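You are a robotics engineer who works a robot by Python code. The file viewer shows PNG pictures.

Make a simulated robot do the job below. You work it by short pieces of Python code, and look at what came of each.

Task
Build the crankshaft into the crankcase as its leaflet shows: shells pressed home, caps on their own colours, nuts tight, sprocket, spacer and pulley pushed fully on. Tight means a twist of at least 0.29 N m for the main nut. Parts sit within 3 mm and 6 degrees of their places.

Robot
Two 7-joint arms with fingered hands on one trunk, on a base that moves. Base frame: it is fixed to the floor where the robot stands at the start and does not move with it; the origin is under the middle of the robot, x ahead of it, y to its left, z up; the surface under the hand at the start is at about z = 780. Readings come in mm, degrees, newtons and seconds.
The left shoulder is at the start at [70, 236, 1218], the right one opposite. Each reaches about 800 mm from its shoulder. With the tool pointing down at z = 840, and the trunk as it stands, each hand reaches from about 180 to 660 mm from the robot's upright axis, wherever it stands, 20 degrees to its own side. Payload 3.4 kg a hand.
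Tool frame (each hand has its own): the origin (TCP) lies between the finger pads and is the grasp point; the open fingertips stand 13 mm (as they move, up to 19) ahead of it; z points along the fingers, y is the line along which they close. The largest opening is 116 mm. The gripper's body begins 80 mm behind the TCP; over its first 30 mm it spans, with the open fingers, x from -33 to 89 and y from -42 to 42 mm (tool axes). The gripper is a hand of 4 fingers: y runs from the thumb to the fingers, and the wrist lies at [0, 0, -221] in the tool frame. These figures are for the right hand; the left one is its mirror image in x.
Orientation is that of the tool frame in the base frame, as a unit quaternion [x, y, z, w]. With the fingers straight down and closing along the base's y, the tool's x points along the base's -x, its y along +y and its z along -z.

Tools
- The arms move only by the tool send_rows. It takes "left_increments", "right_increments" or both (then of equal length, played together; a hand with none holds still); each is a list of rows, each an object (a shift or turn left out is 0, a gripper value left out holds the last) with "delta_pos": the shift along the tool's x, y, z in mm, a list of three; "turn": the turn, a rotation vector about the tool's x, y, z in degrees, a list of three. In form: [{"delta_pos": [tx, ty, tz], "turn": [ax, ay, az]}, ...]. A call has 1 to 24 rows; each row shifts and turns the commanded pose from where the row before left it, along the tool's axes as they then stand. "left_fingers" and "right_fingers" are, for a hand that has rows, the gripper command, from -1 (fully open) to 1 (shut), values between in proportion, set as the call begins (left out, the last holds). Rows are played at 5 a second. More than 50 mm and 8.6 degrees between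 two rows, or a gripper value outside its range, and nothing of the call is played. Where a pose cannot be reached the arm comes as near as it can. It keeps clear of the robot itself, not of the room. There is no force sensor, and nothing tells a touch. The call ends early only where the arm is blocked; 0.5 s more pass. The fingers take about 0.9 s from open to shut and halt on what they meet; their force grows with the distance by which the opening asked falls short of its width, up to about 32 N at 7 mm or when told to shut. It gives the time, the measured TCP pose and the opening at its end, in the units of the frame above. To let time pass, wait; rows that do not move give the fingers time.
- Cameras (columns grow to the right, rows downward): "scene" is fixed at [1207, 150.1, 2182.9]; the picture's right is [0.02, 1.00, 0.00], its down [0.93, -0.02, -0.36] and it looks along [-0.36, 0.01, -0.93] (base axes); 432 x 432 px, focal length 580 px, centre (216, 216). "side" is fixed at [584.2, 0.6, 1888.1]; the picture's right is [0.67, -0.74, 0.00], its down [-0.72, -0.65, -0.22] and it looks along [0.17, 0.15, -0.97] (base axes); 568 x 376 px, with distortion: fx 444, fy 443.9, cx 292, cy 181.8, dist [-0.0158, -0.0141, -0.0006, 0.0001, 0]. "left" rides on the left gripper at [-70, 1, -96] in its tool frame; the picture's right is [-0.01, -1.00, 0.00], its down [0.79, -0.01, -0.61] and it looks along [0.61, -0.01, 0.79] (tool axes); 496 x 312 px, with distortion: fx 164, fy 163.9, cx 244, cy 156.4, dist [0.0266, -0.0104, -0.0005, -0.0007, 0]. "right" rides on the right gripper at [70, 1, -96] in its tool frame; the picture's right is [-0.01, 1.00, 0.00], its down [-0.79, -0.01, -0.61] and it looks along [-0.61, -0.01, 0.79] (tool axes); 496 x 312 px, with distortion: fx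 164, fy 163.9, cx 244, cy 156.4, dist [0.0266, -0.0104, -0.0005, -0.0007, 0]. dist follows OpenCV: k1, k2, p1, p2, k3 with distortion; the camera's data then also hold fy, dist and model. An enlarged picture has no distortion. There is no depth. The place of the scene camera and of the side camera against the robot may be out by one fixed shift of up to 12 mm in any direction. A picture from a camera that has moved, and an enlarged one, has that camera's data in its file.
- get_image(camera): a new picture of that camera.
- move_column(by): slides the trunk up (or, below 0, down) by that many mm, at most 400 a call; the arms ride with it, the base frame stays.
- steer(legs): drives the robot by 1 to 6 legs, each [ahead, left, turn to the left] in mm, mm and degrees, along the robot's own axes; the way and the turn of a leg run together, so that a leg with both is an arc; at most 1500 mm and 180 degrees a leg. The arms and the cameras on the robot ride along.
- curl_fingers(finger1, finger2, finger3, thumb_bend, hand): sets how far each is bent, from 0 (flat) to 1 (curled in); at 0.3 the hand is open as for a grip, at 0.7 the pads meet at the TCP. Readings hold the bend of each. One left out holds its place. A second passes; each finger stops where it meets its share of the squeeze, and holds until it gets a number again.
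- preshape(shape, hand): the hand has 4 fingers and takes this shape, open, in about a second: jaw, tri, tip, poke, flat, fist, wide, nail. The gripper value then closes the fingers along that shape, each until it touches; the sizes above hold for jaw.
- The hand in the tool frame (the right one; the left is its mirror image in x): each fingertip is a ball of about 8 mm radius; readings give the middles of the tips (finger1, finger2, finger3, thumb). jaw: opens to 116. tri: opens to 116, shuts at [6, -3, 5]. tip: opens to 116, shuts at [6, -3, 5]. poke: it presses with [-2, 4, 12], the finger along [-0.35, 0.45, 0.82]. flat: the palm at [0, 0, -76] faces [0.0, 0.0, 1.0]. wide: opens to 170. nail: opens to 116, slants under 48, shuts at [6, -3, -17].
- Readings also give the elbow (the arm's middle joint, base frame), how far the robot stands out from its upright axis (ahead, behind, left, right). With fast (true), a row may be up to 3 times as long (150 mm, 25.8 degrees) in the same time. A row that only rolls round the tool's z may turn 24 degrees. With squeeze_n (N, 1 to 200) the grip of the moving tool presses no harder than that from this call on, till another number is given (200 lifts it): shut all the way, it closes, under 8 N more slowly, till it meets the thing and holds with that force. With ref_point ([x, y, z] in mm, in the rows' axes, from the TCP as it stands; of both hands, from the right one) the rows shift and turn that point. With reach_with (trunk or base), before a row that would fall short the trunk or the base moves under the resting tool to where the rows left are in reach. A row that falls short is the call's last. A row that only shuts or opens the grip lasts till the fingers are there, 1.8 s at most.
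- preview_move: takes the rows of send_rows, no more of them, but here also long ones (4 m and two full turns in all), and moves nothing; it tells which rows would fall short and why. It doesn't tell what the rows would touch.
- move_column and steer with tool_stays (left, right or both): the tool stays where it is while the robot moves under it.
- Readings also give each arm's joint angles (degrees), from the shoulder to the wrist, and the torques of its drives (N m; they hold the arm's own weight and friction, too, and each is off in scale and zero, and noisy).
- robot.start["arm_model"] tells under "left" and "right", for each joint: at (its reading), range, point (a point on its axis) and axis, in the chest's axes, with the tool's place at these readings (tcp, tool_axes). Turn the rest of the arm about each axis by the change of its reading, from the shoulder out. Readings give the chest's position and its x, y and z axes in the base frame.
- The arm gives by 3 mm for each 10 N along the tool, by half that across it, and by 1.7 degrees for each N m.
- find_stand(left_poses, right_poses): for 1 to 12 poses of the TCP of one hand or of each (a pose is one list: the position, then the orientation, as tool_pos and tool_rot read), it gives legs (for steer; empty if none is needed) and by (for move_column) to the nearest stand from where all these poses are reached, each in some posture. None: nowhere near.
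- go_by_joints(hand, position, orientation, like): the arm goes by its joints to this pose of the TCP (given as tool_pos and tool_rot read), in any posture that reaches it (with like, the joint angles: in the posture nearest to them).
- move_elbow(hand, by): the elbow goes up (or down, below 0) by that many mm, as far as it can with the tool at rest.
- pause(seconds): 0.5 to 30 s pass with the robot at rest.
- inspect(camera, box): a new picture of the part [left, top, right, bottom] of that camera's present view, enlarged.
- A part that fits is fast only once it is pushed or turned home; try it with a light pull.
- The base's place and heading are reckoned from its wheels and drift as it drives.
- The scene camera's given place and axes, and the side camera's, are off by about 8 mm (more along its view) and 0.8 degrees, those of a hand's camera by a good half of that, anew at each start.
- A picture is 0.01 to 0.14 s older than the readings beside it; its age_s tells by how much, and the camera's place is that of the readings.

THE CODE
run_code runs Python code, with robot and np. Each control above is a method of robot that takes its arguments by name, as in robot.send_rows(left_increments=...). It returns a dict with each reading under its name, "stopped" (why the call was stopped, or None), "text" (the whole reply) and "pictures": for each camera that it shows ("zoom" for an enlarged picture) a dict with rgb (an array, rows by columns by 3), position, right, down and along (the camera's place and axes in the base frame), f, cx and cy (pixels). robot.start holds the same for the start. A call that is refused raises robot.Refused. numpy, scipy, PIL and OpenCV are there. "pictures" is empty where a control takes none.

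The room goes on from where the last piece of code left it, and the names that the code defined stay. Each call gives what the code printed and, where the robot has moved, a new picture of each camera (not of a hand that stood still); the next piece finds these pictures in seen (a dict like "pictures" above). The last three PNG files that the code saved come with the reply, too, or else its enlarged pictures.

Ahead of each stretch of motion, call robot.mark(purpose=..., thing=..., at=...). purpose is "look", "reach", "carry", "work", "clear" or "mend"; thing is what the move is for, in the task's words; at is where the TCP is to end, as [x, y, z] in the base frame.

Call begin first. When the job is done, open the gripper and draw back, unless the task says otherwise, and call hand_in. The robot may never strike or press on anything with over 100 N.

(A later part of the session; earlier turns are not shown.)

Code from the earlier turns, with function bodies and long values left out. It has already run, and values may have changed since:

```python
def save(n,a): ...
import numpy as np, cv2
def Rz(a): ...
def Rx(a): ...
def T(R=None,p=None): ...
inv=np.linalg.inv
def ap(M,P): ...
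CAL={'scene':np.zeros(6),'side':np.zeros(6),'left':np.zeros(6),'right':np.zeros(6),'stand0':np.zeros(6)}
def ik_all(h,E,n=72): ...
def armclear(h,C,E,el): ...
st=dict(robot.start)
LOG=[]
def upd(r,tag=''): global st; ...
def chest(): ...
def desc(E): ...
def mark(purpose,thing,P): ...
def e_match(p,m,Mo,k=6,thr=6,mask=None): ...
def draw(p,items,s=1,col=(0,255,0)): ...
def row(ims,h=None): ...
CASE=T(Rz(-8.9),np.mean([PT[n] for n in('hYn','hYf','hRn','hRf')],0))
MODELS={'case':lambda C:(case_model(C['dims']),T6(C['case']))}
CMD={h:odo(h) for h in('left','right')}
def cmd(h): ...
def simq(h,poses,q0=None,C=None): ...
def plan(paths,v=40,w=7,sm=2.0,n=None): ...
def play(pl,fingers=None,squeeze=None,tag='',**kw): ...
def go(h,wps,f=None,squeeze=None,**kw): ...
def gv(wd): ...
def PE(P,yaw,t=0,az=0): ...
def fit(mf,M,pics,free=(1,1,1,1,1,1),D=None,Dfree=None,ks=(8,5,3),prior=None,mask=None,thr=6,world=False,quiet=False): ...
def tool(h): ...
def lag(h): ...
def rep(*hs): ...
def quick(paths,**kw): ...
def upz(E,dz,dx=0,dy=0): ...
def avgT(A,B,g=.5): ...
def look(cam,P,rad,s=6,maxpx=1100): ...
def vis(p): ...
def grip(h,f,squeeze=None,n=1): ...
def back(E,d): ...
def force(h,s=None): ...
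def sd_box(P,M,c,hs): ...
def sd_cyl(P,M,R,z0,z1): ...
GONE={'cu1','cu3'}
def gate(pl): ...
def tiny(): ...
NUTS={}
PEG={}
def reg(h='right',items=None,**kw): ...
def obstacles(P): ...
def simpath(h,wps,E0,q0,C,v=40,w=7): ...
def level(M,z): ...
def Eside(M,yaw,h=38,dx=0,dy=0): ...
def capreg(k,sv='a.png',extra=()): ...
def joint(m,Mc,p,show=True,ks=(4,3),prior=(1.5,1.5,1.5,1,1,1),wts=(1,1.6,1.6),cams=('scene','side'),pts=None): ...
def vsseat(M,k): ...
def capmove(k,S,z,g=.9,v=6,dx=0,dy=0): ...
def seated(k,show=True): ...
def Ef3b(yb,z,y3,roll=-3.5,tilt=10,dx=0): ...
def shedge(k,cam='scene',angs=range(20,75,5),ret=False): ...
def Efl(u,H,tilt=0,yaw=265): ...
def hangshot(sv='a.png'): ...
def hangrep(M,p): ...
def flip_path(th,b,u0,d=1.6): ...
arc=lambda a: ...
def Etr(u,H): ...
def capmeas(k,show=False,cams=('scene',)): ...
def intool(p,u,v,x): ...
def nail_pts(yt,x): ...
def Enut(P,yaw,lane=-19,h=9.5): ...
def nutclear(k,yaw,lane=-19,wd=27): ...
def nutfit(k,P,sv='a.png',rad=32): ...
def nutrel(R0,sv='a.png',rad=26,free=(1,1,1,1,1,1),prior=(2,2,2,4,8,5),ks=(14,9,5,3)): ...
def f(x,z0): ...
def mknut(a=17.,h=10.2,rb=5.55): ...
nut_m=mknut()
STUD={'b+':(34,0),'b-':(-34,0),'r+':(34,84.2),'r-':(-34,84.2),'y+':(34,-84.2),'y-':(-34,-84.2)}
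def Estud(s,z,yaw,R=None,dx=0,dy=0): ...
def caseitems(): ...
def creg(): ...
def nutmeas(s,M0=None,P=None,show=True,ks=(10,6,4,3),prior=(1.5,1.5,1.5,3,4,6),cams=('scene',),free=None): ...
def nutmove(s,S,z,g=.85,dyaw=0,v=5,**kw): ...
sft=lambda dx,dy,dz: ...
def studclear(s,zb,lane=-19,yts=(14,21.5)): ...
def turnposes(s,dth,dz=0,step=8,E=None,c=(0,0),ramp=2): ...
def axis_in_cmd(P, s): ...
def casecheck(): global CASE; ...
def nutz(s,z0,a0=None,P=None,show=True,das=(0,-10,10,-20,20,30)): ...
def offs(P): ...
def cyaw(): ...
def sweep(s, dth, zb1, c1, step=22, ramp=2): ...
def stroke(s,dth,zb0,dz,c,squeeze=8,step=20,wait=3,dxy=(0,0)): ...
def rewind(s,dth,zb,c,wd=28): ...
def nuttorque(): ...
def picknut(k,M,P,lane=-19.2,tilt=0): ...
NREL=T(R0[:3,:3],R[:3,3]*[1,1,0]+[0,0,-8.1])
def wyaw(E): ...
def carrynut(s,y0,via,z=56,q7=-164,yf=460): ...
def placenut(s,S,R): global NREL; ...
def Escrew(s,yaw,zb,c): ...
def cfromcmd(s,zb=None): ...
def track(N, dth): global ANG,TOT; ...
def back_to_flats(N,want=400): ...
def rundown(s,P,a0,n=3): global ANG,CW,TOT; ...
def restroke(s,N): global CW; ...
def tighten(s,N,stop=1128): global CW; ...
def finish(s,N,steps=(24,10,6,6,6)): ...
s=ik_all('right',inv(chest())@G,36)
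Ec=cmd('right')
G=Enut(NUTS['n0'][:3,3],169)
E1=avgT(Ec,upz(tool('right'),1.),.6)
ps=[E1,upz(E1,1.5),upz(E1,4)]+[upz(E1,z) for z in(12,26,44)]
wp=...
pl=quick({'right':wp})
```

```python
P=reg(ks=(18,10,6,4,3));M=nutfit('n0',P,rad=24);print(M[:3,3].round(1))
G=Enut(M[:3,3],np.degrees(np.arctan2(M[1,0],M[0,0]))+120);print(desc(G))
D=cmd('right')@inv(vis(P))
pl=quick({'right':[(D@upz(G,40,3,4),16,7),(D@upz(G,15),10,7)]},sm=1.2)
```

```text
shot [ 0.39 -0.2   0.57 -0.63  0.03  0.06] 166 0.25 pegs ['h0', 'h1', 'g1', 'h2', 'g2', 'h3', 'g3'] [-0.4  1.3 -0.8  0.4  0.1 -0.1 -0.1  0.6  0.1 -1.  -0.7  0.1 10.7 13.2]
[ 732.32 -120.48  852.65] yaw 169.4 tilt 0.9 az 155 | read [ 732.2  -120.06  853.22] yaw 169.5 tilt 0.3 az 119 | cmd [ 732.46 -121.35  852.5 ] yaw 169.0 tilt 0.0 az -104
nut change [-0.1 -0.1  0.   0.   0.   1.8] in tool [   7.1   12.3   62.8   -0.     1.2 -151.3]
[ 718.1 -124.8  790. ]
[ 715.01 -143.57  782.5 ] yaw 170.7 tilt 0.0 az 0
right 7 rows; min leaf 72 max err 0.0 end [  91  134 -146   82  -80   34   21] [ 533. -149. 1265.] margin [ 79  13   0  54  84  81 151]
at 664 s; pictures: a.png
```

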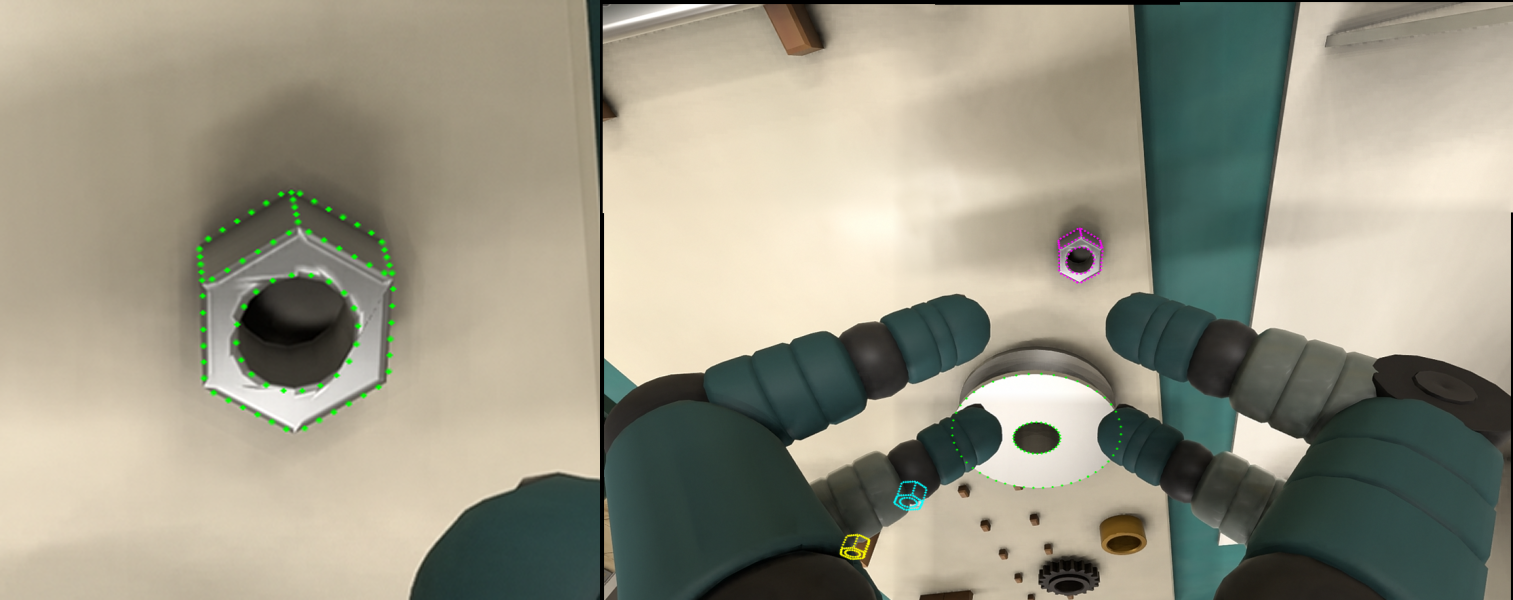

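```python
Ec=cmd('right')
for dz in(0,25,40,60):
    q=np.array(st['right_joint angles'],float)
    for u in np.linspace(0,dz,8): q=simq('right',[Ec],q,upz(chest(),u))[0][0]
    print(dz,np.round(q));q=simpath('right',[(D@upz(G,40,3,4),16,7),(D@G,10,7)],Ec,q,upz(chest(),dz))
    for yaw in(142,):
        G1=Enut(NUTS['n1'][:3,3],yaw);print('   n1 dist',np.linalg.norm(ap(G1,[0,0,-221.5])-ap(upz(chest(),dz),[66.6,-236,0])).round())
for zz in(70,40,15,0):
    s=ik_all('right',inv(chest())@upz(G,zz),180);s=s[(s[:,5]>0)&(s[:,9]>-60)]
    print(zz,[(int(r_[0]),int(r_[1]),int(r_[2]),round(armclear('right',chest(),upz(G,zz),r_[7:]))) for r_ in s])
```

```text
0 [  58.  122. -133.   90.  -50.   25.   14.]
9 leaf 57 err 0.0 end [  99  138 -147   78  -87   39   21] [ 518. -152. 1238.] margin [ 71   9   0  54  77  76 150]
   n1 dist 534.0
25 [  65.  119. -140.   86.  -48.   23.   13.]
9 leaf 85 err 0.0 end [  33   85 -147   73   65   26  -69] [ 657.   -5. 1270.] margin [ 99  29   0  58  99  89 103]
   n1 dist 547.0
40 [  69.  117. -145.   84.  -47.   23.   12.]
9 leaf 85 err 0.0 end [  29   80 -147   69   70   28  -70] [ 655.    4. 1265.] margin [ 95  30   0  61  94  87 102]
   n1 dist 556.0
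60 [  53.  102. -147.   80.    9.   17.  -28.]
9 leaf 85 err 0.0 end [  24   74 -146   63   75   31  -69] [ 650.   12. 1258.] margin [ 90  47   0  61  89  84 103]
   n1 dist 568.0
70 [(72, 57, 135, 95), (74, 58, 135, 95), (76, 59, 134, 95), (79, 60, 134, 95), (81, 61, 133, 95), (83, 62, 133, 95), (86, 63, 132, 95), (88, 64, 131, 95), (91, 65, 130, 95), (94, 66, 128, 95), (97, 67, 127, 95), (100, 68, 125, 95), (103, 69, 123, 95), (107, 70, 121, 95), (111, 71, 119, 95), (115, 71, 116, 95), (119, 72, 114, 95), (124, 72, 111, 95), (129, 73, 107, 95), (134, 73, 104, 95), (139, 74, 100, 95), (145, 74, 96, 95), (150, 74, 92, 95), (156, 74, 88, 95), (161, 74, 84, 95), (167, 74, 80, 95), (-64, 108, -63, 95), (-60, 107, -65, 95), (-55, 107, -68, 95), (-50, 106, -72, 95), (-45, 106, -75, 95), (-40, 105, -79, 95), (-34, 105, -83, 95), (-29, 105, -87, 95), (-23, 105, -91, 95), (-18, 105, -95, 95), (-12, 105, -99, 95), (-7, 106, -103, 95), (-2, 106, -106, 95), (2, 106, -110, 95), (7, 107, -113, 95), (11, 108, -116, 95), (15, 108, -118, 95), (19, 109, -121, 95), (23, 110, -123, 95), (27, 111, -125, 95), (30, 112, -127, 95), (33, 112, -128, 95), (36, 113, -129, 95), (39, 114, -131, 95), (41, 115, -132, 95), (44, 116, -132, 95), (46, 117, -133, 95), (48, 118, -134, 95), (50, 119, -134, 95), (52, 120, -135, 95), (54, 122, -135, 95), (56, 123, -135, 95), (58, 124, -136, 95), (60, 125, -136, 95), (62, 126, -136, 95), (64, 127, -136, 95), (65, 128, -136, 95), (67, 129, -136, 95), (68, 130, -136, 95), (70, 131, -136, 95), (72, 132, -135, 95), (73, 133, -135, 95), (75, 134, -135, 95), (76, 135, -135, 95), (77, 137, -134, 95), (79, 138, -134, 95), (80, 139, -133, 95), (82, 140, -133, 95), (83, 141, -133, 95), (85, 142, -132, 95), (86, 143, -132, 95), (87, 144, -131, 95), (89, 145, -131, 95), (90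, 146, -130, 94)]
40 [(72, 63, 144, 91), (74, 64, 143, 91), (76, 65, 143, 91), (78, 66, 143, 91), (80, 67, 142, 91), (82, 68, 141, 91), (85, 69, 140, 91), (87, 70, 139, 91), (90, 72, 138, 91), (94, 73, 136, 91), (97, 74, 134, 91), (101, 75, 132, 91), (105, 75, 129, 91), (110, 76, 126, 91), (115, 77, 122, 91), (121, 78, 117, 91), (128, 78, 112, 91), (135, 79, 107, 91), (143, 79, 101, 91), (151, 80, 94, 91), (159, 80, 87, 91), (167, 79, 81, 91), (-64, 102, -57, 91), (-58, 101, -62, 91), (-51, 101, -67, 91), (-44, 100, -72, 91), (-36, 100, -78, 91), (-28, 99, -85, 91), (-20, 99, -92, 91), (-12, 100, -98, 91), (-4, 100, -105, 91), (2, 100, -110, 91), (9, 101, -116, 91), (15, 102, -120, 91), (21, 102, -124, 91), (26, 103, -128, 91), (30, 104, -131, 91), (34, 105, -133, 91), (38, 106, -135, 91), (41, 107, -137, 91), (44, 108, -139, 91), (47, 109, -140, 91), (50, 110, -141, 91), (52, 111, -142, 91), (55, 113, -142, 91), (57, 114, -143, 91), (59, 115, -143, 91), (61, 116, -144, 91), (62, 117, -144, 91), (64, 118, -144, 91), (66, 120, -144, 91), (67, 121, -144, 91), (69, 122, -144, 91), (71, 123, -144, 91), (72, 124, -144, 91), (73, 125, -143, 91), (75, 126, -143, 91), (76, 128, -143, 91), (78, 129, -143, 91), (79, 130, -142, 91), (80, 131, -142, 91), (82, 132, -141, 90), (83, 133, -141, 89), (84, 134, -140, 88), (85, 135, -140, 86), (87, 137, -139, 85), (88, 138, -139, 83), (89, 139, -138, 82), (90, 140, -138, 80), (92, 141, -137, 78), (93, 142, -136, 77), (94, 143, -136, 75), (95, 144, -135, 73), (97, 145, -134, 72), (98, 146, -134, 70)]
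15 [(93, 79, 144, 88), (98, 80, 141, 88), (103, 81, 137, 88), (111, 82, 131, 88), (120, 83, 124, 88), (131, 84, 114, 88), (144, 84, 102, 88), (159, 84, 89, 88), (-59, 96, -55, 88), (-48, 95, -65, 88), (-35, 95, -77, 88), (-20, 95, -90, 88), (-5, 95, -103, 88), (7, 95, -115, 88), (18, 96, -125, 88), (27, 97, -132, 88), (34, 98, -137, 88), (40, 99, -142, 88), (44, 100, -145, 88), (90, 132, -146, 75), (91, 133, -146, 73), (92, 134, -145, 72), (93, 136, -144, 70), (94, 137, -144, 69), (95, 138, -143, 67), (96, 139, -142, 66), (97, 140, -141, 64), (99, 141, -141, 62), (100, 142, -140, 60)]
0 [(105, 86, 141, 86), (123, 87, 124, 86), (152, 87, 97, 86), (-56, 92, -55, 86), (-27, 92, -82, 86), (5, 92, -114, 86), (27, 93, -135, 86), (40, 94, -146, 86), (99, 137, -146, 58), (100, 138, -145, 56)]
at 664 s; pictures: none, as the robot has not moved
```

```python
upd(robot.move_column(by=35,tool_stays='right'),'col');print(st['text'][:200])
CMD['left']=T(None,[0,0,35])@CMD['left'];rep('right')
pl=quick({'right':[(D@upz(G,40,3,4),16,7),(D@upz(G,15),10,7)]},sm=1.2)
q=simpath('right',[(D@upz(G,40,3,4),16,7),(D@G,10,7)],cmd('right'),None,chest());tiny()
```

```text
clock: 665.1
left_tool_pos: [31.2, 574.4, 1205.1]
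left_tool_rot: [-0.567, 0.824, 0.0, -0.001]
left_grip_width: 115.9
left_shape: jaw
left_bend: [0.3, 0.3, 0.3, 0.3]
left_fingertips: [[-18.8, 66.0, 5.3
right [ 732.28 -120.98  852.21] yaw 169.5 tilt 0.3 az 138 w 26.3 q [  70  118 -144   84  -49   24   12] elbow [ 594. -104. 1348.] leaf 113 lag [-0.33  0.25  0.29 -0.26 -0.16 -0.49] t 665.1 cz 1325.4
right 7 rows; min leaf 87 max err 0.0 end [  35   87 -147   74   62   25  -69] [ 656.  -10. 1287.] margin [100  29   0  60 102  90 103]
9 leaf 85 err 0.0 end [  31   82 -147   70   68   27  -70] [ 656.    1. 1266.] margin [ 97  29   0  60  96  88 102]
at 665 s; pictures: scene, left, side, z.png
```

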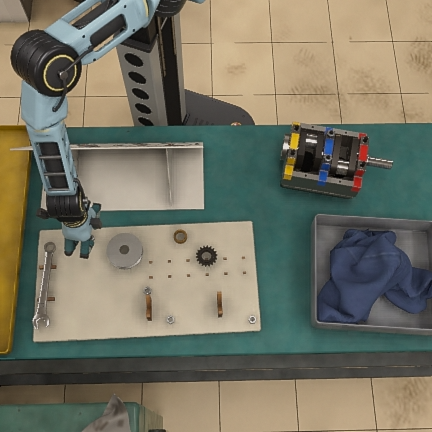

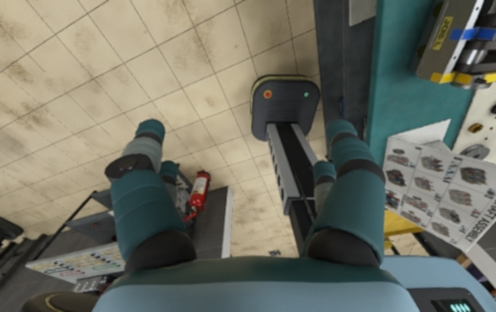

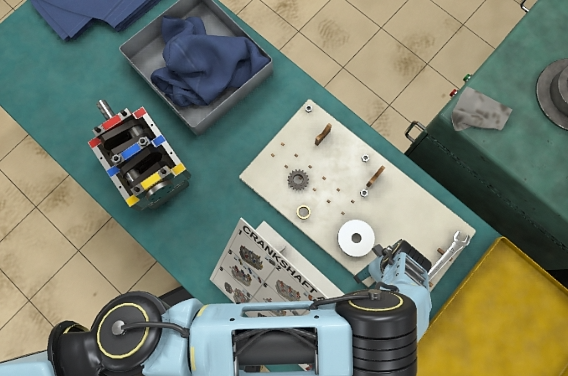

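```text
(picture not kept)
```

```python
pl=quick({'right':[(D@upz(G,42,3,4),11,7),(D@upz(G,17),7,7)]},sm=1.2);assert gate(pl)
play(pl);rep('right')
P=reg(ks=(18,10,6,4,3));M=nutfit('n0',P,rad=24)
```

```text
right 9 rows; min leaf 88 max err 0.0 end [  35   88 -147   75   61   24  -68] [ 656.  -11. 1290.] margin [101  29   0  60 103  91 104]
right [ 716.29 -144.49  799.3 ] yaw 170.5 tilt 0.9 az -21 w 26.3 q [   4   88 -114   74   59   24  -68] elbow [ 653.  -11. 1292.] leaf 88 lag [-0.27 -0.54 -0.02  0.04 -0.07 -0.19] t 669.5 cz 1329.0
shot [-0.64  1.05  0.66  0.1   0.01  0.23] 141 0.3 pegs [] []
[ 715.37 -143.69  798.63] yaw 170.2 tilt 1.0 az -20 | read [ 716.29 -144.49  799.3 ] yaw 170.5 tilt 0.9 az -21 | cmd [ 715.71 -144.67  799.27] yaw 170.3 tilt 0.9 az -26
nut change [-0.5 -0.2  0.   0.   0.   0.6] in tool [ -18.7    0.7    8.6   -0.1   -1.3 -149.3]
at 670 s; pictures: scene, right, side, a.png
```

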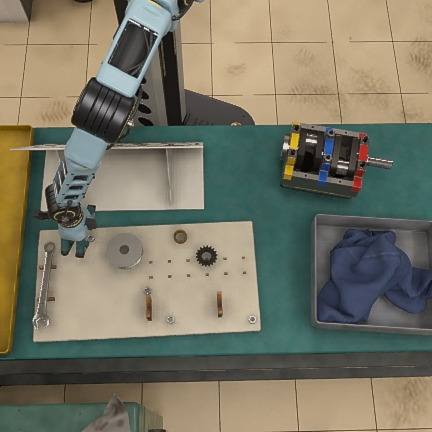

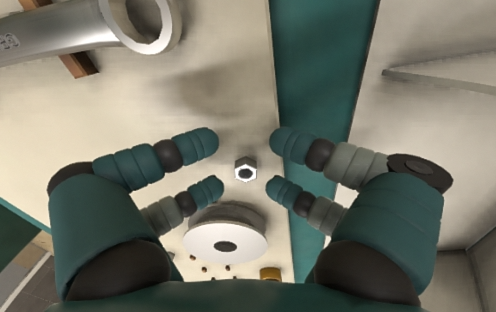

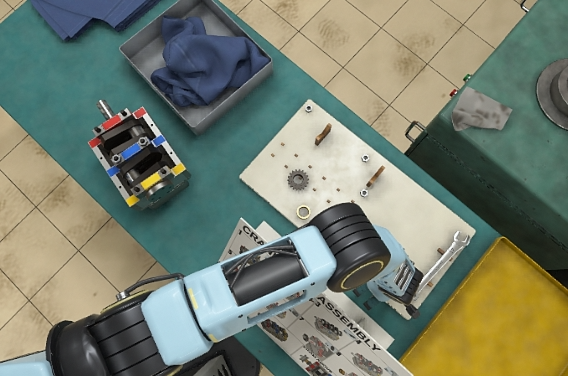

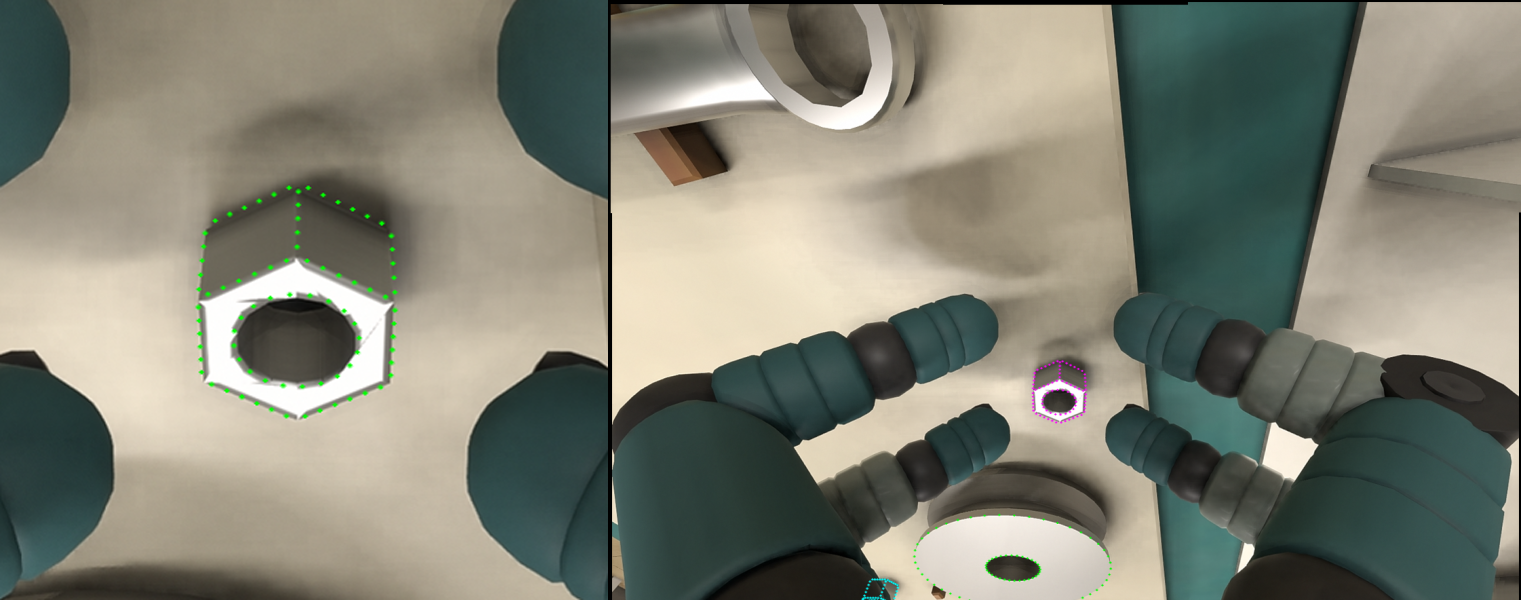

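```python
mark('carry','main nut',Estud('y-',56,460)[:3,3])
R=picknut('n0',M,P);rep('right')
```

```text
move [ 0.5  1.1 16.1] turn 0.7
nut in tool [-18.5  -1.7  -7.6] axis [ 0. -0. -1.] n 42
[ 0.5 -0.7  1.4 -0.  -0.2 -0. ]
[[19.2, 7.5, -17.2], [-18.8, 15.4, -18.1], [-19.5, -13.9, -18.4], [18.5, -5.5, -18.3]]
nut in tool [-21.4   0.2  -4.7] axis [-0.07  0.01 -1.  ] n 59
right [ 714.69 -144.85  814.53] yaw 169.8 tilt 0.9 az -23 w 2.8 q [   4   91 -113   78   58   24  -68] elbow [ 654.  -12. 1305.] leaf 89 lag [-0.18  0.01  0.37  0.04 -0.04 -0.29] t 674.3 cz 1329.0
at 674 s; pictures: scene, right, side, a.png
```

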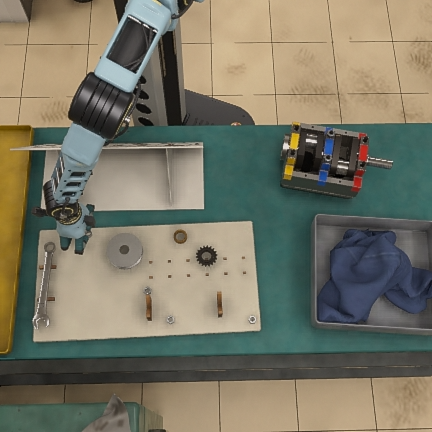

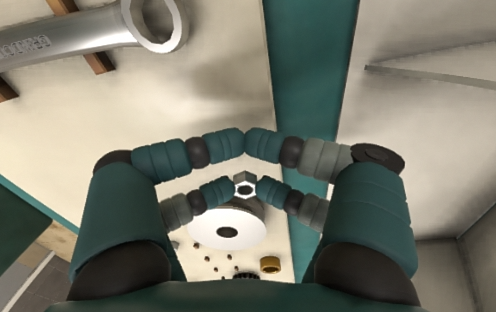

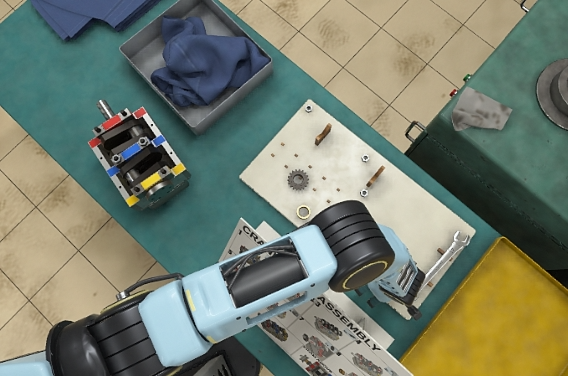

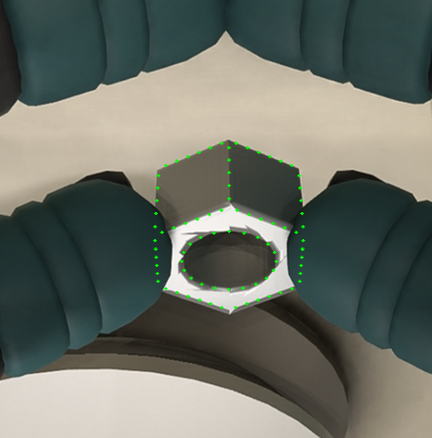

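```python
def nrel_from(R,z=-8.1):
    c=np.array([70,1,-96.]);p=ap(R,[0,0,5]);u=(z-5-c[2])/(p[2]-c[2]);p=c+(p-c)*u
    return T(Rz(90)@Rx(180),[p[0],p[1],z])
NREL=nrel_from(R);print(NREL[:3,3])
def plancarry(s,y0,via,us,z=56,q7=-164,yf=460,first=(3,3,45),v=38):
    Ec=cmd('right')
    for it in range(3):
        wp=[(PE(Ec[:3,3]+first,y0),16,14)]+[(PE(p,y0+(yf-y0)*u),v,15) for p,u in zip(via,us)]+[(Estud(s,z+22,yf),v,15),(Estud(s,z,yf),9,14)]
        pl=plan({'right':wp},sm=1.8);sq=simq('right',pl['right'])
        if it<2: yf+=sq[-1][0][6]-q7
    print('yaw',round(yf),len(sq),'rows leaf',round(min(x[3] for x in sq)),'err',round(max(x[2] for x in sq),1),'q7',[int(x[0][6]) for x in sq][::2],'q6',[int(x[0][5]) for x in sq][::2],np.round(sq[-1][0]),np.round(sq[-1][1]))
    ps=[PE(ap(CASE,[*STUD[s],45]),yf-d)@T(None,-NREL[:3,3]) for d in np.arange(0,330,15)];s2=simq('right',ps,sq[-1][0])
    print(' sweep leaf',round(min(x[3] for x in s2)),'err',round(max(x[2] for x in s2),1),np.round(s2[-1][0]),np.round(s2[-1][1]))
    return pl,min(x[3] for x in sq)>70 and max(x[2] for x in sq)<1
pl,ok=plancarry('y-',170,[[780,-90,915],[805,50,960],[790,230,995],[650,350,1000]],[0.02,.2,.45,.75],first=(8,3,45),yf=440)
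```

```text
[-18.18   0.23  -8.1 ]
yaw 490 31 rows leaf 90 err 0.0 q7 [-66, -61, -48, -41, -48, -58, -68, -81, -95, -109, -125, -139, -151, -162, -165, -164] q6 [23, 23, 23, 24, 23, 24, 26, 31, 33, 33, 35, 35, 33, 35, 38, 37] [ -64.  147.   26.  121.  -94.   38. -164.] [ 615.  250. 1410.]
 sweep leaf 226 err 9.7 [-65. 146.  24. 120. -96.  36. 150.] [ 620.  246. 1405.]
at 674 s; pictures: none, as the robot has not moved
```

```python
for via,us,first in[([[780,-105,835],[810,0,845],[805,130,875],[750,270,960],[630,360,1000]],[0.02,.15,.35,.6,.82],(8,3,15)),
                    ([[780,-105,845],[820,0,860],[815,130,900],[750,270,975],[630,360,1000]],[0.02,.15,.35,.6,.82],(8,3,20))]:
    pl,ok=plancarry('y-',170,via,us,first=first,yf=440)
    sq=simq('right',pl['right']);print([tuple(np.round(x[0][:3]).astype(int).tolist()) for x in sq][::2])
```

```text
yaw 469 28 rows leaf 92 err 0.0 q7 [-65, -47, -33, -28, -33, -45, -61, -81, -100, -119, -137, -151, -162, -163] q6 [23, 23, 22, 24, 28, 36, 44, 55, 66, 78, 87, 91, 94, 92] [  30.   52.  -55.  120. -126.   92. -164.] [ 631.  121. 1176.]
 sweep leaf 68 err 0.0 [  -3.   16.  -13.  120. -164.  113.  115.] [ 473.   84. 1063.]
[(4, 92, -113), (4, 95, -107), (3, 96, -93), (1, 97, -78), (1, 98, -68), (4, 98, -59), (7, 98, -52), (10, 95, -44), (14, 89, -39), (20, 80, -36), (26, 70, -39), (29, 61, -46), (31, 53, -54), (31, 52, -55)]
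yaw 467 28 rows leaf 91 err 0.0 q7 [-65, -50, -34, -30, -35, -46, -61, -79, -97, -117, -136, -150, -162, -163] q6 [23, 23, 23, 25, 28, 35, 42, 52, 66, 81, 91, 95, 97, 95] [  26.   50.  -50.  120. -129.   95. -164.] [ 621.  116. 1162.]
 sweep leaf 68 err 0.0 [  -3.   16.  -13.  120. -164.  113.  118.] [ 473.   84. 1063.]
[(4, 92, -113), (3, 96, -107), (0, 98, -92), (-4, 99, -76), (-5, 102, -64), (-4, 102, -54), (-2, 103, -46), (-1, 101, -36), (1, 92, -25), (9, 78, -23), (19, 67, -30), (23, 58, -39), (27, 50, -48), (26, 50, -50)]
at 674 s; pictures: none, as the robot has not moved
```

```python
Ec=cmd('right')
wp=[(PE(Ec[:3,3]+[8,3,15],170),14,14),(PE([780,-105,838],176),38,15),(PE([810,0,846],215),38,15),(PE([805,130,875],275),38,15),(PE([765,240,945],335),38,15)]
pl=quick({'right':wp},sm=1.8)
for E in pl['right'][::2]:
    F=np.vstack([nail_pts(14,-19),nail_pts(7,19)]);Pp=ap(E,F[:,:3]);d=obstacles(Pp);print(np.round(E[:3,3]),min((round(float((v-F[:,3]).min())),n) for n,v in d.items()),end=' | ')
play(pl,fast=True);rep('right');tiny()
```

```text
right 16 rows; min leaf 91 max err 0.0 end [  9  96 -44  98 -88  55 -82] [ 666.   10. 1341.] margin [65 48 34 46 76 60 90]
[ 716. -144.  818.] (36, 'tray') | [ 749. -125.  834.] (37, 'pul') | [790. -70. 841.] (37, 'pul') | [807.   1. 847.] (44, 'pul') | [807.  66. 861.] (59, 'rest25') | [803. 128. 877.] (81, 'spr') | [785. 184. 909.] (101, 'rest196') | [768. 232. 940.] (144, 'spr') | right [762.34 242.77 947.42] yaw 335.1 tilt 0.3 az -6 w 0.3 q [ -2 100 -35 100 -85  52 -81] elbow [ 666.   18. 1355.] leaf 176 lag [ 1.39 -3.59 -2.42 -0.26  0.09 -0.09] t 678.1 cz 1323.6
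at 678 s; pictures: scene, right, side, z.png
```

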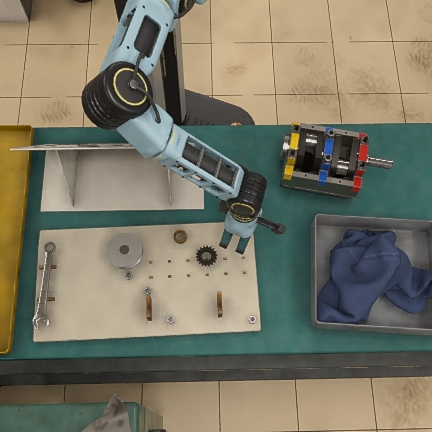

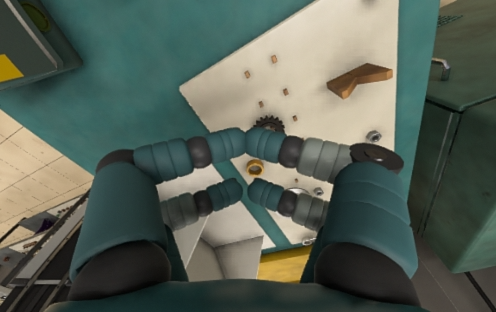

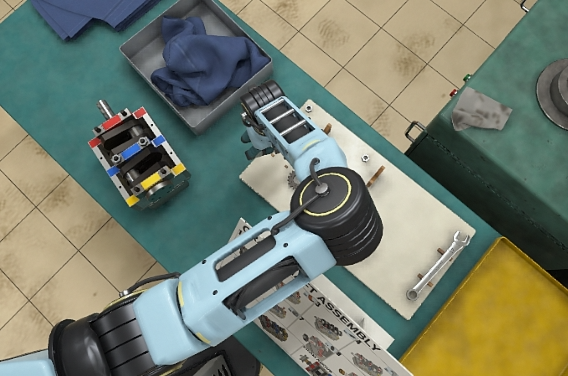

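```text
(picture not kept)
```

```python
print(st['text'][:1500])
a=look('scene',np.array([790,-30,800.]),75);b=look('side',np.array([790,-30,800.]),75);c=look('right',np.array([790,-30,800.]),75)
save('a.png',row([draw(a,[MODELS['pul'](CAL)]),draw(c,[MODELS['pul'](CAL)])],800))
```

```text
clock: 678.1
left_tool_pos: [31.3, 574.9, 1205.4]
left_tool_rot: [-0.567, 0.824, 0.0, -0.001]
left_grip_width: 115.9
left_shape: jaw
left_bend: [0.3, 0.3, 0.3, 0.3]
left_fingertips: [[-18.8, 66.0, 5.3], [19.2, 65.8, 5.2], [18.7, -65.3, 4.8], [-19.5, -66.0, 4.9]]
left_joint angles: [66.5, 67.1, -43.2, 122.4, 95.9, -115.7, 143.0]
left_joint torques: [7.56, 3.66, 4.04, -0.22, 0.01, 0.04, -0.04]
left_elbow: [-221.7, 472.1, 1293.5]
right_tool_pos: [759.8, 251.1, 947.0]
right_tool_rot: [0.84, 0.542, 0.002, 0.002]
right_grip_width: 0.3
right_shape: nail
right_bend: [0.76, 0.75, 0.75, 0.56]
right_fingertips: [[19.2, 7.5, -17.2], [-19.0, 9.6, -19.7], [-18.9, -9.3, -19.8], [19.1, -5.8, -17.9]]
right_joint angles: [-2.4, 100.3, -34.7, 100.0, -85.1, 51.8, -81.2]
right_joint torques: [6.27, 10.52, 5.26, -0.92, 0.01, 0.1, 0.12]
right_elbow: [665.7, 24.7, 1355.4]
right joints allow a turn about the tool's z of: [250.0, -90.0]
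trunk travel left (down, up): [-832.0, 108.0]
robot x, y, heading: [157.0, 117.3, 68.9]
stands out: [477.0, 263.0, 554.0, 583.0]
chest position: [158.2, 119.1, 1323.6]
chest axes: [[0.3582, 0.9337, -0.0019], [-0.9337, 0.3582, 0.0006], [0.0013, 0.0015, 1.0]]
at 678 s; pictures: a.png
```

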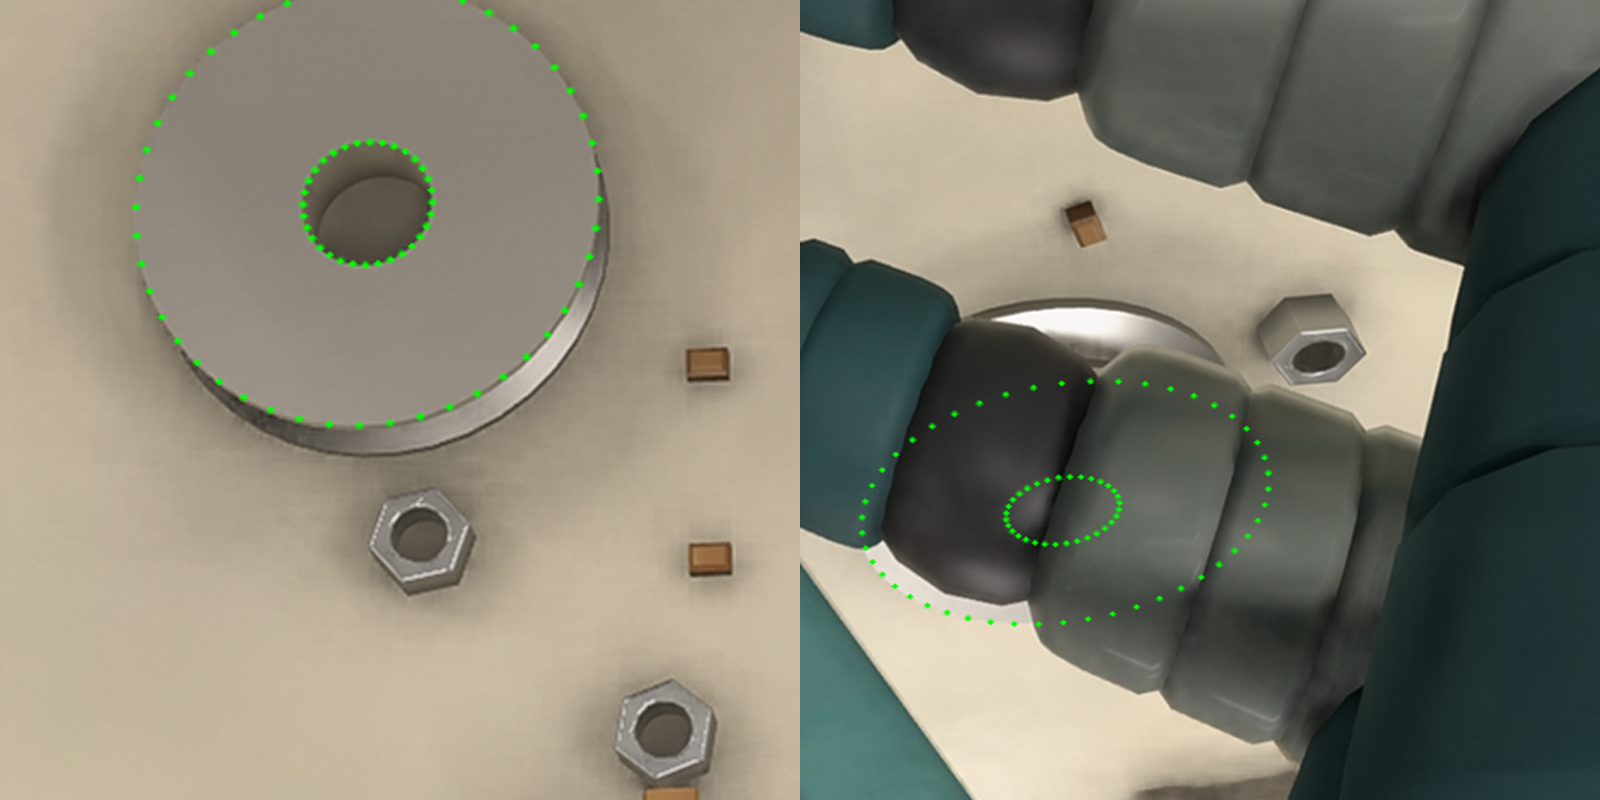

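```python
GONE.discard('n0');res=[]
for a0 in(0,15,30,45):
    M=T(Rz(a0),[815,-25.5,790]);a_=look('scene',M[:3,3]+[0,0,5],18)
    M=fit(nut_m,M,[a_],(1,1,0,0,0,1),ks=(24,12,8,5,3),prior=[3,3,1,1,1,12],quiet=True);res.append((len(e_match(a_,nut_m,M,2,5,None)[0]),M));print(res[-1][0],M[:3,3].round(1),np.degrees(np.arctan2(M[1,0],M[0,0])).round(1))
M=max(res,key=lambda x:x[0])[1];NUTS['n0']=M;an=np.degrees(np.arctan2(M[1,0],M[0,0]))
save('a.png',draw(a_,[(nut_m,M)],3))
print([(round(y),)+nutclear('n0',y) for y in an%60+np.arange(120,481,60)])
for tag,t,s_ in LOG:
    if s_['right_shape']=='nail' and s_['right_tool_pos'][2]<830: print(s_['clock'],np.round(s_['right_tool_pos'],1),s_['right_fingertips'],force('right',s_)[:3].round(1))
```

```text
91 [817.4 -26.6 790. ] 12.2
91 [817.4 -26.6 790. ] 12.5
91 [817.4 -26.6 790. ] 72.5
91 [817.4 -26.6 790. ] 72.4
[(132, 'pul', -18.2), (192, 'pul', -15.5), (252, 'rest25', -9.2), (312, 'pul', 0.5), (372, 'pul', -15.5), (432, 'pul', -18.2), (492, 'pul', -18.2)]
507.7 [834.4  89.7 799.2] [[18.7, 20.9, -17.3], [-18.8, 20.6, -16.6], [-19.7, -21.8, -17.6], [18.1, -21.5, -16.9]] [-0.3 -0.9  1. ]
509.3 [833.4  87.4 783.8] [[18.7, 20.9, -17.3], [-18.8, 20.6, -16.6], [-19.7, -21.8, -17.6], [18.1, -21.5, -16.9]] [ 0.2 -1.5 -2.7]
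511.1 [833.5  87.6 783.8] [[18.8, 5.8, -18.0], [-19.0, 14.3, -17.4], [-19.4, -14.3, -18.0], [18.3, -7.3, -18.5]] [0.  0.4 0.6]
512.6 [833.6  88.6 814.9] [[18.8, 5.8, -18.0], [-19.0, 14.3, -17.4], [-19.4, -14.3, -18.0], [18.3, -7.3, -18.5]] [ 0.4 -1.1 -3.4]
600.3 [866.8 145.4 799.9] [[19.2, 21.8, -17.0], [-19.7, 22.6, -16.8], [-19.6, -21.2, -16.6], [19.0, -22.3, -16.7]] [-0.7  1.5 -2.3]
601.9 [866.7 140.5 782.3] [[19.2, 21.8, -17.0], [-19.7, 22.6, -16.8], [-19.6, -21.2, -16.6], [19.0, -22.3, -16.7]] [-0.6 -0.9  0.4]
603.7 [866.8 140.3 782.1] [[19.0, 6.1, -18.0], [-18.9, 14.5, -17.8], [-18.8, -14.0, -18.1], [18.6, -5.8, -17.7]] [-0.1  0.2  0.7]
605.2 [868.5 142.2 815.2] [[19.0, 6.1, -18.0], [-18.9, 14.5, -17.8], [-18.8, -14.0, -18.1], [18.6, -5.8, -17.7]] [-0.5  1.3 -2.2]
669.5 [ 718.1 -138.1  799.9] [[19.1, 20.8, -17.4], [-18.4, 22.2, -17.4], [-19.0, -21.7, -16.7], [18.4, -21.3, -17.0]] [-0.7  0.3 -1.5]
671.1 [ 715.5 -136.6  784.5] [[19.1, 20.8, -17.4], [-18.4, 22.2, -17.4], [-19.0, -21.7, -16.7], [18.4, -21.3, -17.0]] [ 0.5 -0.7  1.4]
672.8 [ 715.4 -136.7  784.4] [[19.2, 7.5, -17.2], [-18.8, 15.4, -18.1], [-19.5, -13.9, -18.4], [18.5, -5.5, -18.3]] [-1.1 -0.4 -1.9]
674.3 [ 715.8 -137.7  814.4] [[19.2, 7.5, -17.2], [-18.8, 15.4, -18.1], [-19.5, -13.9, -18.4], [18.5, -5.5, -18.3]] [-0.7  0.2 -1.9]
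at 678 s; pictures: a.png
```

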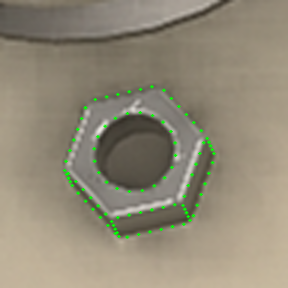

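```python
def nutclear2(k,yaw,wd=24,lane=-19,sh=0,P_=None):
    E=Enut(NUTS[k][:3,3] if P_ is None else P_,yaw,lane)@T(None,[sh,0,0]);F=np.vstack([nail_pts(y,lane) for y in(wd/2+8,14)]+[nail_pts(y,-lane) for y in(wd/2+8,14,7)]);P=ap(E,F[:,:3]);d=obstacles(P);d.pop('tray');d.pop(k,None)
    for n,v in NUTS.items():
        if n!=k and n not in GONE: d[n]=sd_cyl(P,T(None,v[:3,3]),9.8,0,10.2)
    for n,v in PEG.items(): d[n]=sd_box(P,T(Rz(1.8),[v[0],v[1],790]),[0,0,3],[2.5,3.6,3])
    d={n:round(float((v-F[:,3]).min()),1) for n,v in d.items()};return sorted(d.items(),key=lambda x:x[1])[:3]
for y in(296,300,304,308,312): print(y,nutclear2('n0',y))
G=Enut(NUTS['n0'][:3,3],306)
pl=quick({'right':[(PE([800,130,900],322),40,12),(upz(G,70,0,20),34,12),(upz(G,26),12,7)]})
```

```text
296 [('n1', -0.7), ('pul', 8.4), ('h0', 10.9)]
300 [('n1', 0.7), ('pul', 6.8), ('h0', 8.5)]
304 [('n1', 2.1), ('pul', 4.9), ('h0', 6.3)]
308 [('pul', 2.9), ('n1', 3.2), ('h0', 4.4)]
312 [('pul', 0.6), ('h0', 2.7), ('n1', 3.9)]
right 14 rows; min leaf 173 max err 0.0 end [   2   87  -80   59  -24   30 -127] [ 659.   -1. 1280.] margin [63 43 67 46 80 64 45]
at 678 s; pictures: none, as the robot has not moved
```

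```python
G=Enut(NUTS['n0'][:3,3],307);mark('mend','main nut',G[:3,3])
pl=quick({'right':[(PE([800,130,900],322),40,12),(upz(G,70,0,20),34,12),(upz(G,24),12,7)]});assert gate(pl)
play(pl,{'right':gv(24)},5);rep('right')
P=reg(ks=(18,10,6,4,3));M=nutfit('n0',P,rad=40);print(st['right_fingertips'])
```

```text
right 14 rows; min leaf 173 max err 0.0 end [   2   86  -80   59  -24   30 -128] [ 659.   -1. 1278.] margin [63 43 67 46 80 64 44]
right [829.73 -13.93 808.89] yaw 307.4 tilt 0.2 az -46 w 23.9 q [   3   88  -82   60  -24   29 -128] elbow [ 659.   -1. 1281.] leaf 178 lag [-1.56 -2.71 -2.39 -0.22  0.03 -0.42] t 681.4 cz 1322.8
shot [-0.71  0.95  0.56 -0.5   0.32  0.03] 202 0.32 pegs ['h0', 'h1', 'g1'] [-0.2 -2.8  3.5 -0.  -0.   0.4]
[829.74 -15.11 808.33] yaw 307.4 tilt 0.8 az -27 | read [829.73 -13.93 808.89] yaw 307.4 tilt 0.2 az -46 | cmd [832.61 -15.15 806.5 ] yaw 307.0 tilt 0.0 az -104
nut change [-0.1  0.1  0.   0.   0.  -1.8] in tool [-16.9   1.3  18.2   0.6  -0.5  27. ]
[[19.1, 20.5, -17.2], [-19.4, 20.4, -18.0], [-19.3, -20.1, -17.6], [18.8, -19.8, -18.2]]
at 681 s; pictures: scene, right, side, a.png
```

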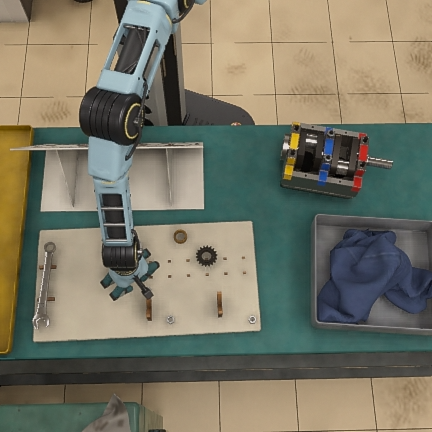

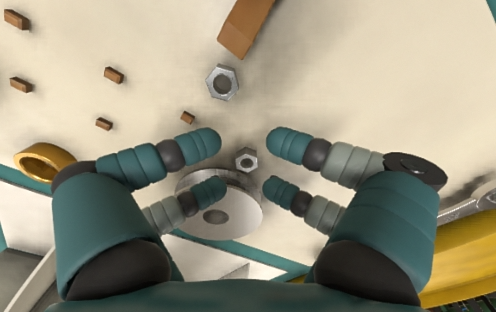

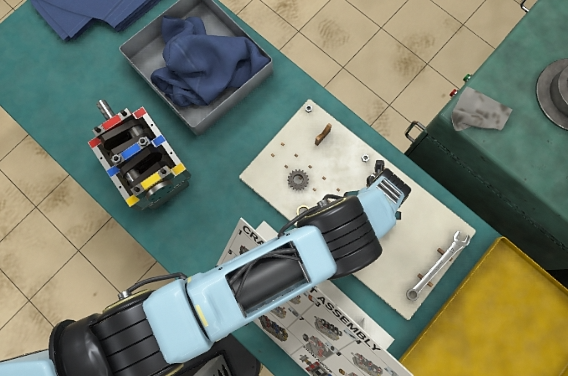

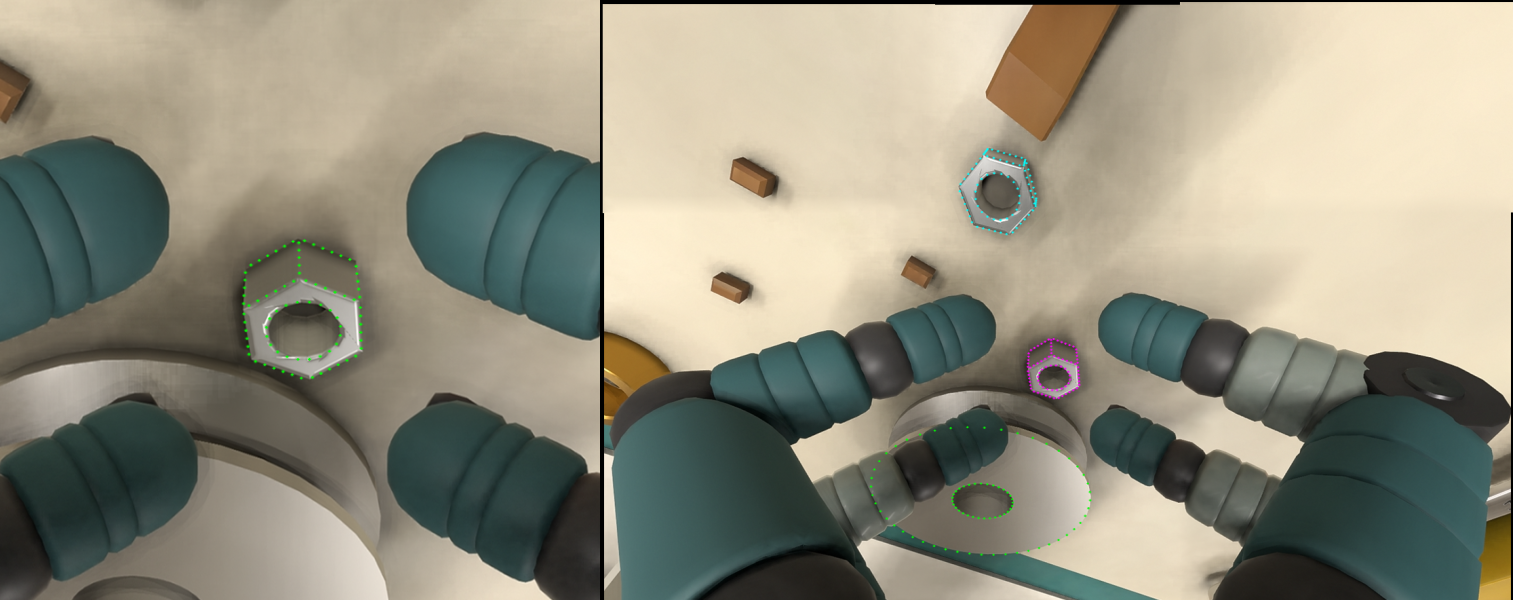

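```python
def downnut(M,P,turn=1.,extra=1.0,lane=-19.2):
    R=inv(vis(P))@M;d=R[:3,3]-[lane,-.2,-8.0];a=turn*((np.degrees(np.arctan2(R[1,0],R[0,0]))+0)%60-30);print('move',d.round(1),'turn %.1f'%a)
    l0=lag('right');f0=force('right');E=cmd('right');G=E@T(None,[lane,0,0])@T(Rz(a),d*[.9,.9,1]+[0,0,extra])@T(None,[-lane,0,0])
    go('right',[(back(G,max(6,d[2]*.6)),7),(back(G,5),7),(G,2.5)],sm=.6)
    R0=T(None,[lane,-.2,-8.0])@T(Rz(90))@T(Rx(180));q,R=nutrel(R0,'a.png',prior=(1.5,2,.5,1,1,5),free=(1,1,0,0,0,1),rad=26)
    print('force',(force('right')-f0).round(1),force('right').round(1),'lag',(np.array(lag('right'))-l0).round(1),desc(tool('right')));return R
R=downnut(M,P,turn=0)
```

```text
move [ 2.3  1.5 26.2] turn -0.0
nut in tool [-19.2  -0.5  -8. ] axis [ 0. -0. -1.] n 62
force [ 3.2 -0.4  5.  -0.4 -0.7  0. ] [ 2.9 -0.   4.9 -0.2 -0.5  0. ] lag [-0.2  0.9  0.7  0.   0.1  0. ] [832.53 -14.67 780.92] yaw 307.4 tilt 0.2 az -31
at 683 s; pictures: scene, right, side, a.png
```

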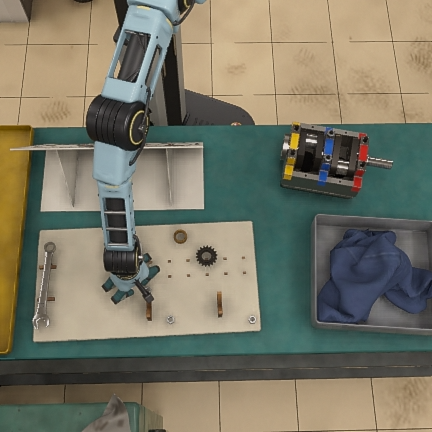

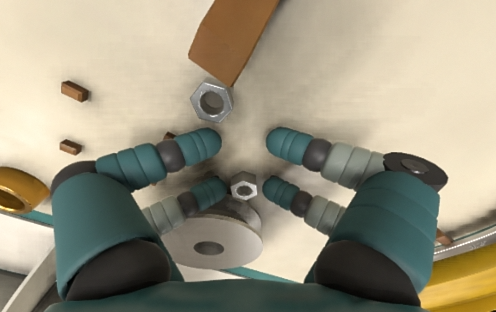

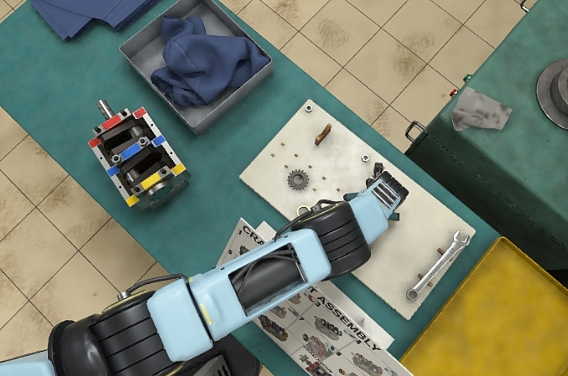

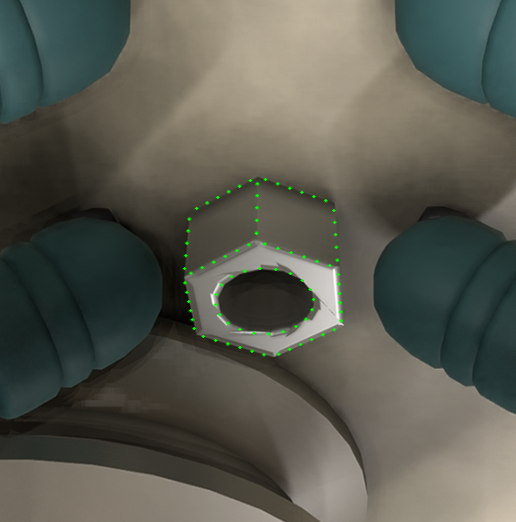

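```python
def liftnut(k,R,h=34):
    grip('right',1,squeeze=5,n=3);print(st['right_fingertips'],force('right').round(1))
    GONE.add(k);Ec=cmd('right');go('right',[upz(Ec,h)],v=8,sm=.6)
    q,R=nutrel(R,'a.png',prior=(.6,2,.6,4,8,5),rad=22);print(st['right_fingertips']);return R
R=liftnut('n0',R);print(nrel_from(R)[:3,3])
```

```text
[[19.4, 6.3, -17.3], [-19.4, 15.8, -18.5], [-19.2, -16.2, -18.6], [18.8, -5.8, -17.4]] [-0.4  0.1  2.8  0.3  0.1 -0.1]
nut in tool [-20.5  -0.4  -7.4] axis [-0.03 -0.01 -1.  ] n 49
[[19.4, 5.9, -17.4], [-19.2, 13.3, -18.2], [-19.1, -14.5, -17.7], [19.0, -6.0, -18.6]]
[-19.91  -0.41  -8.1 ]
at 686 s; pictures: scene, right, side, a.png
```

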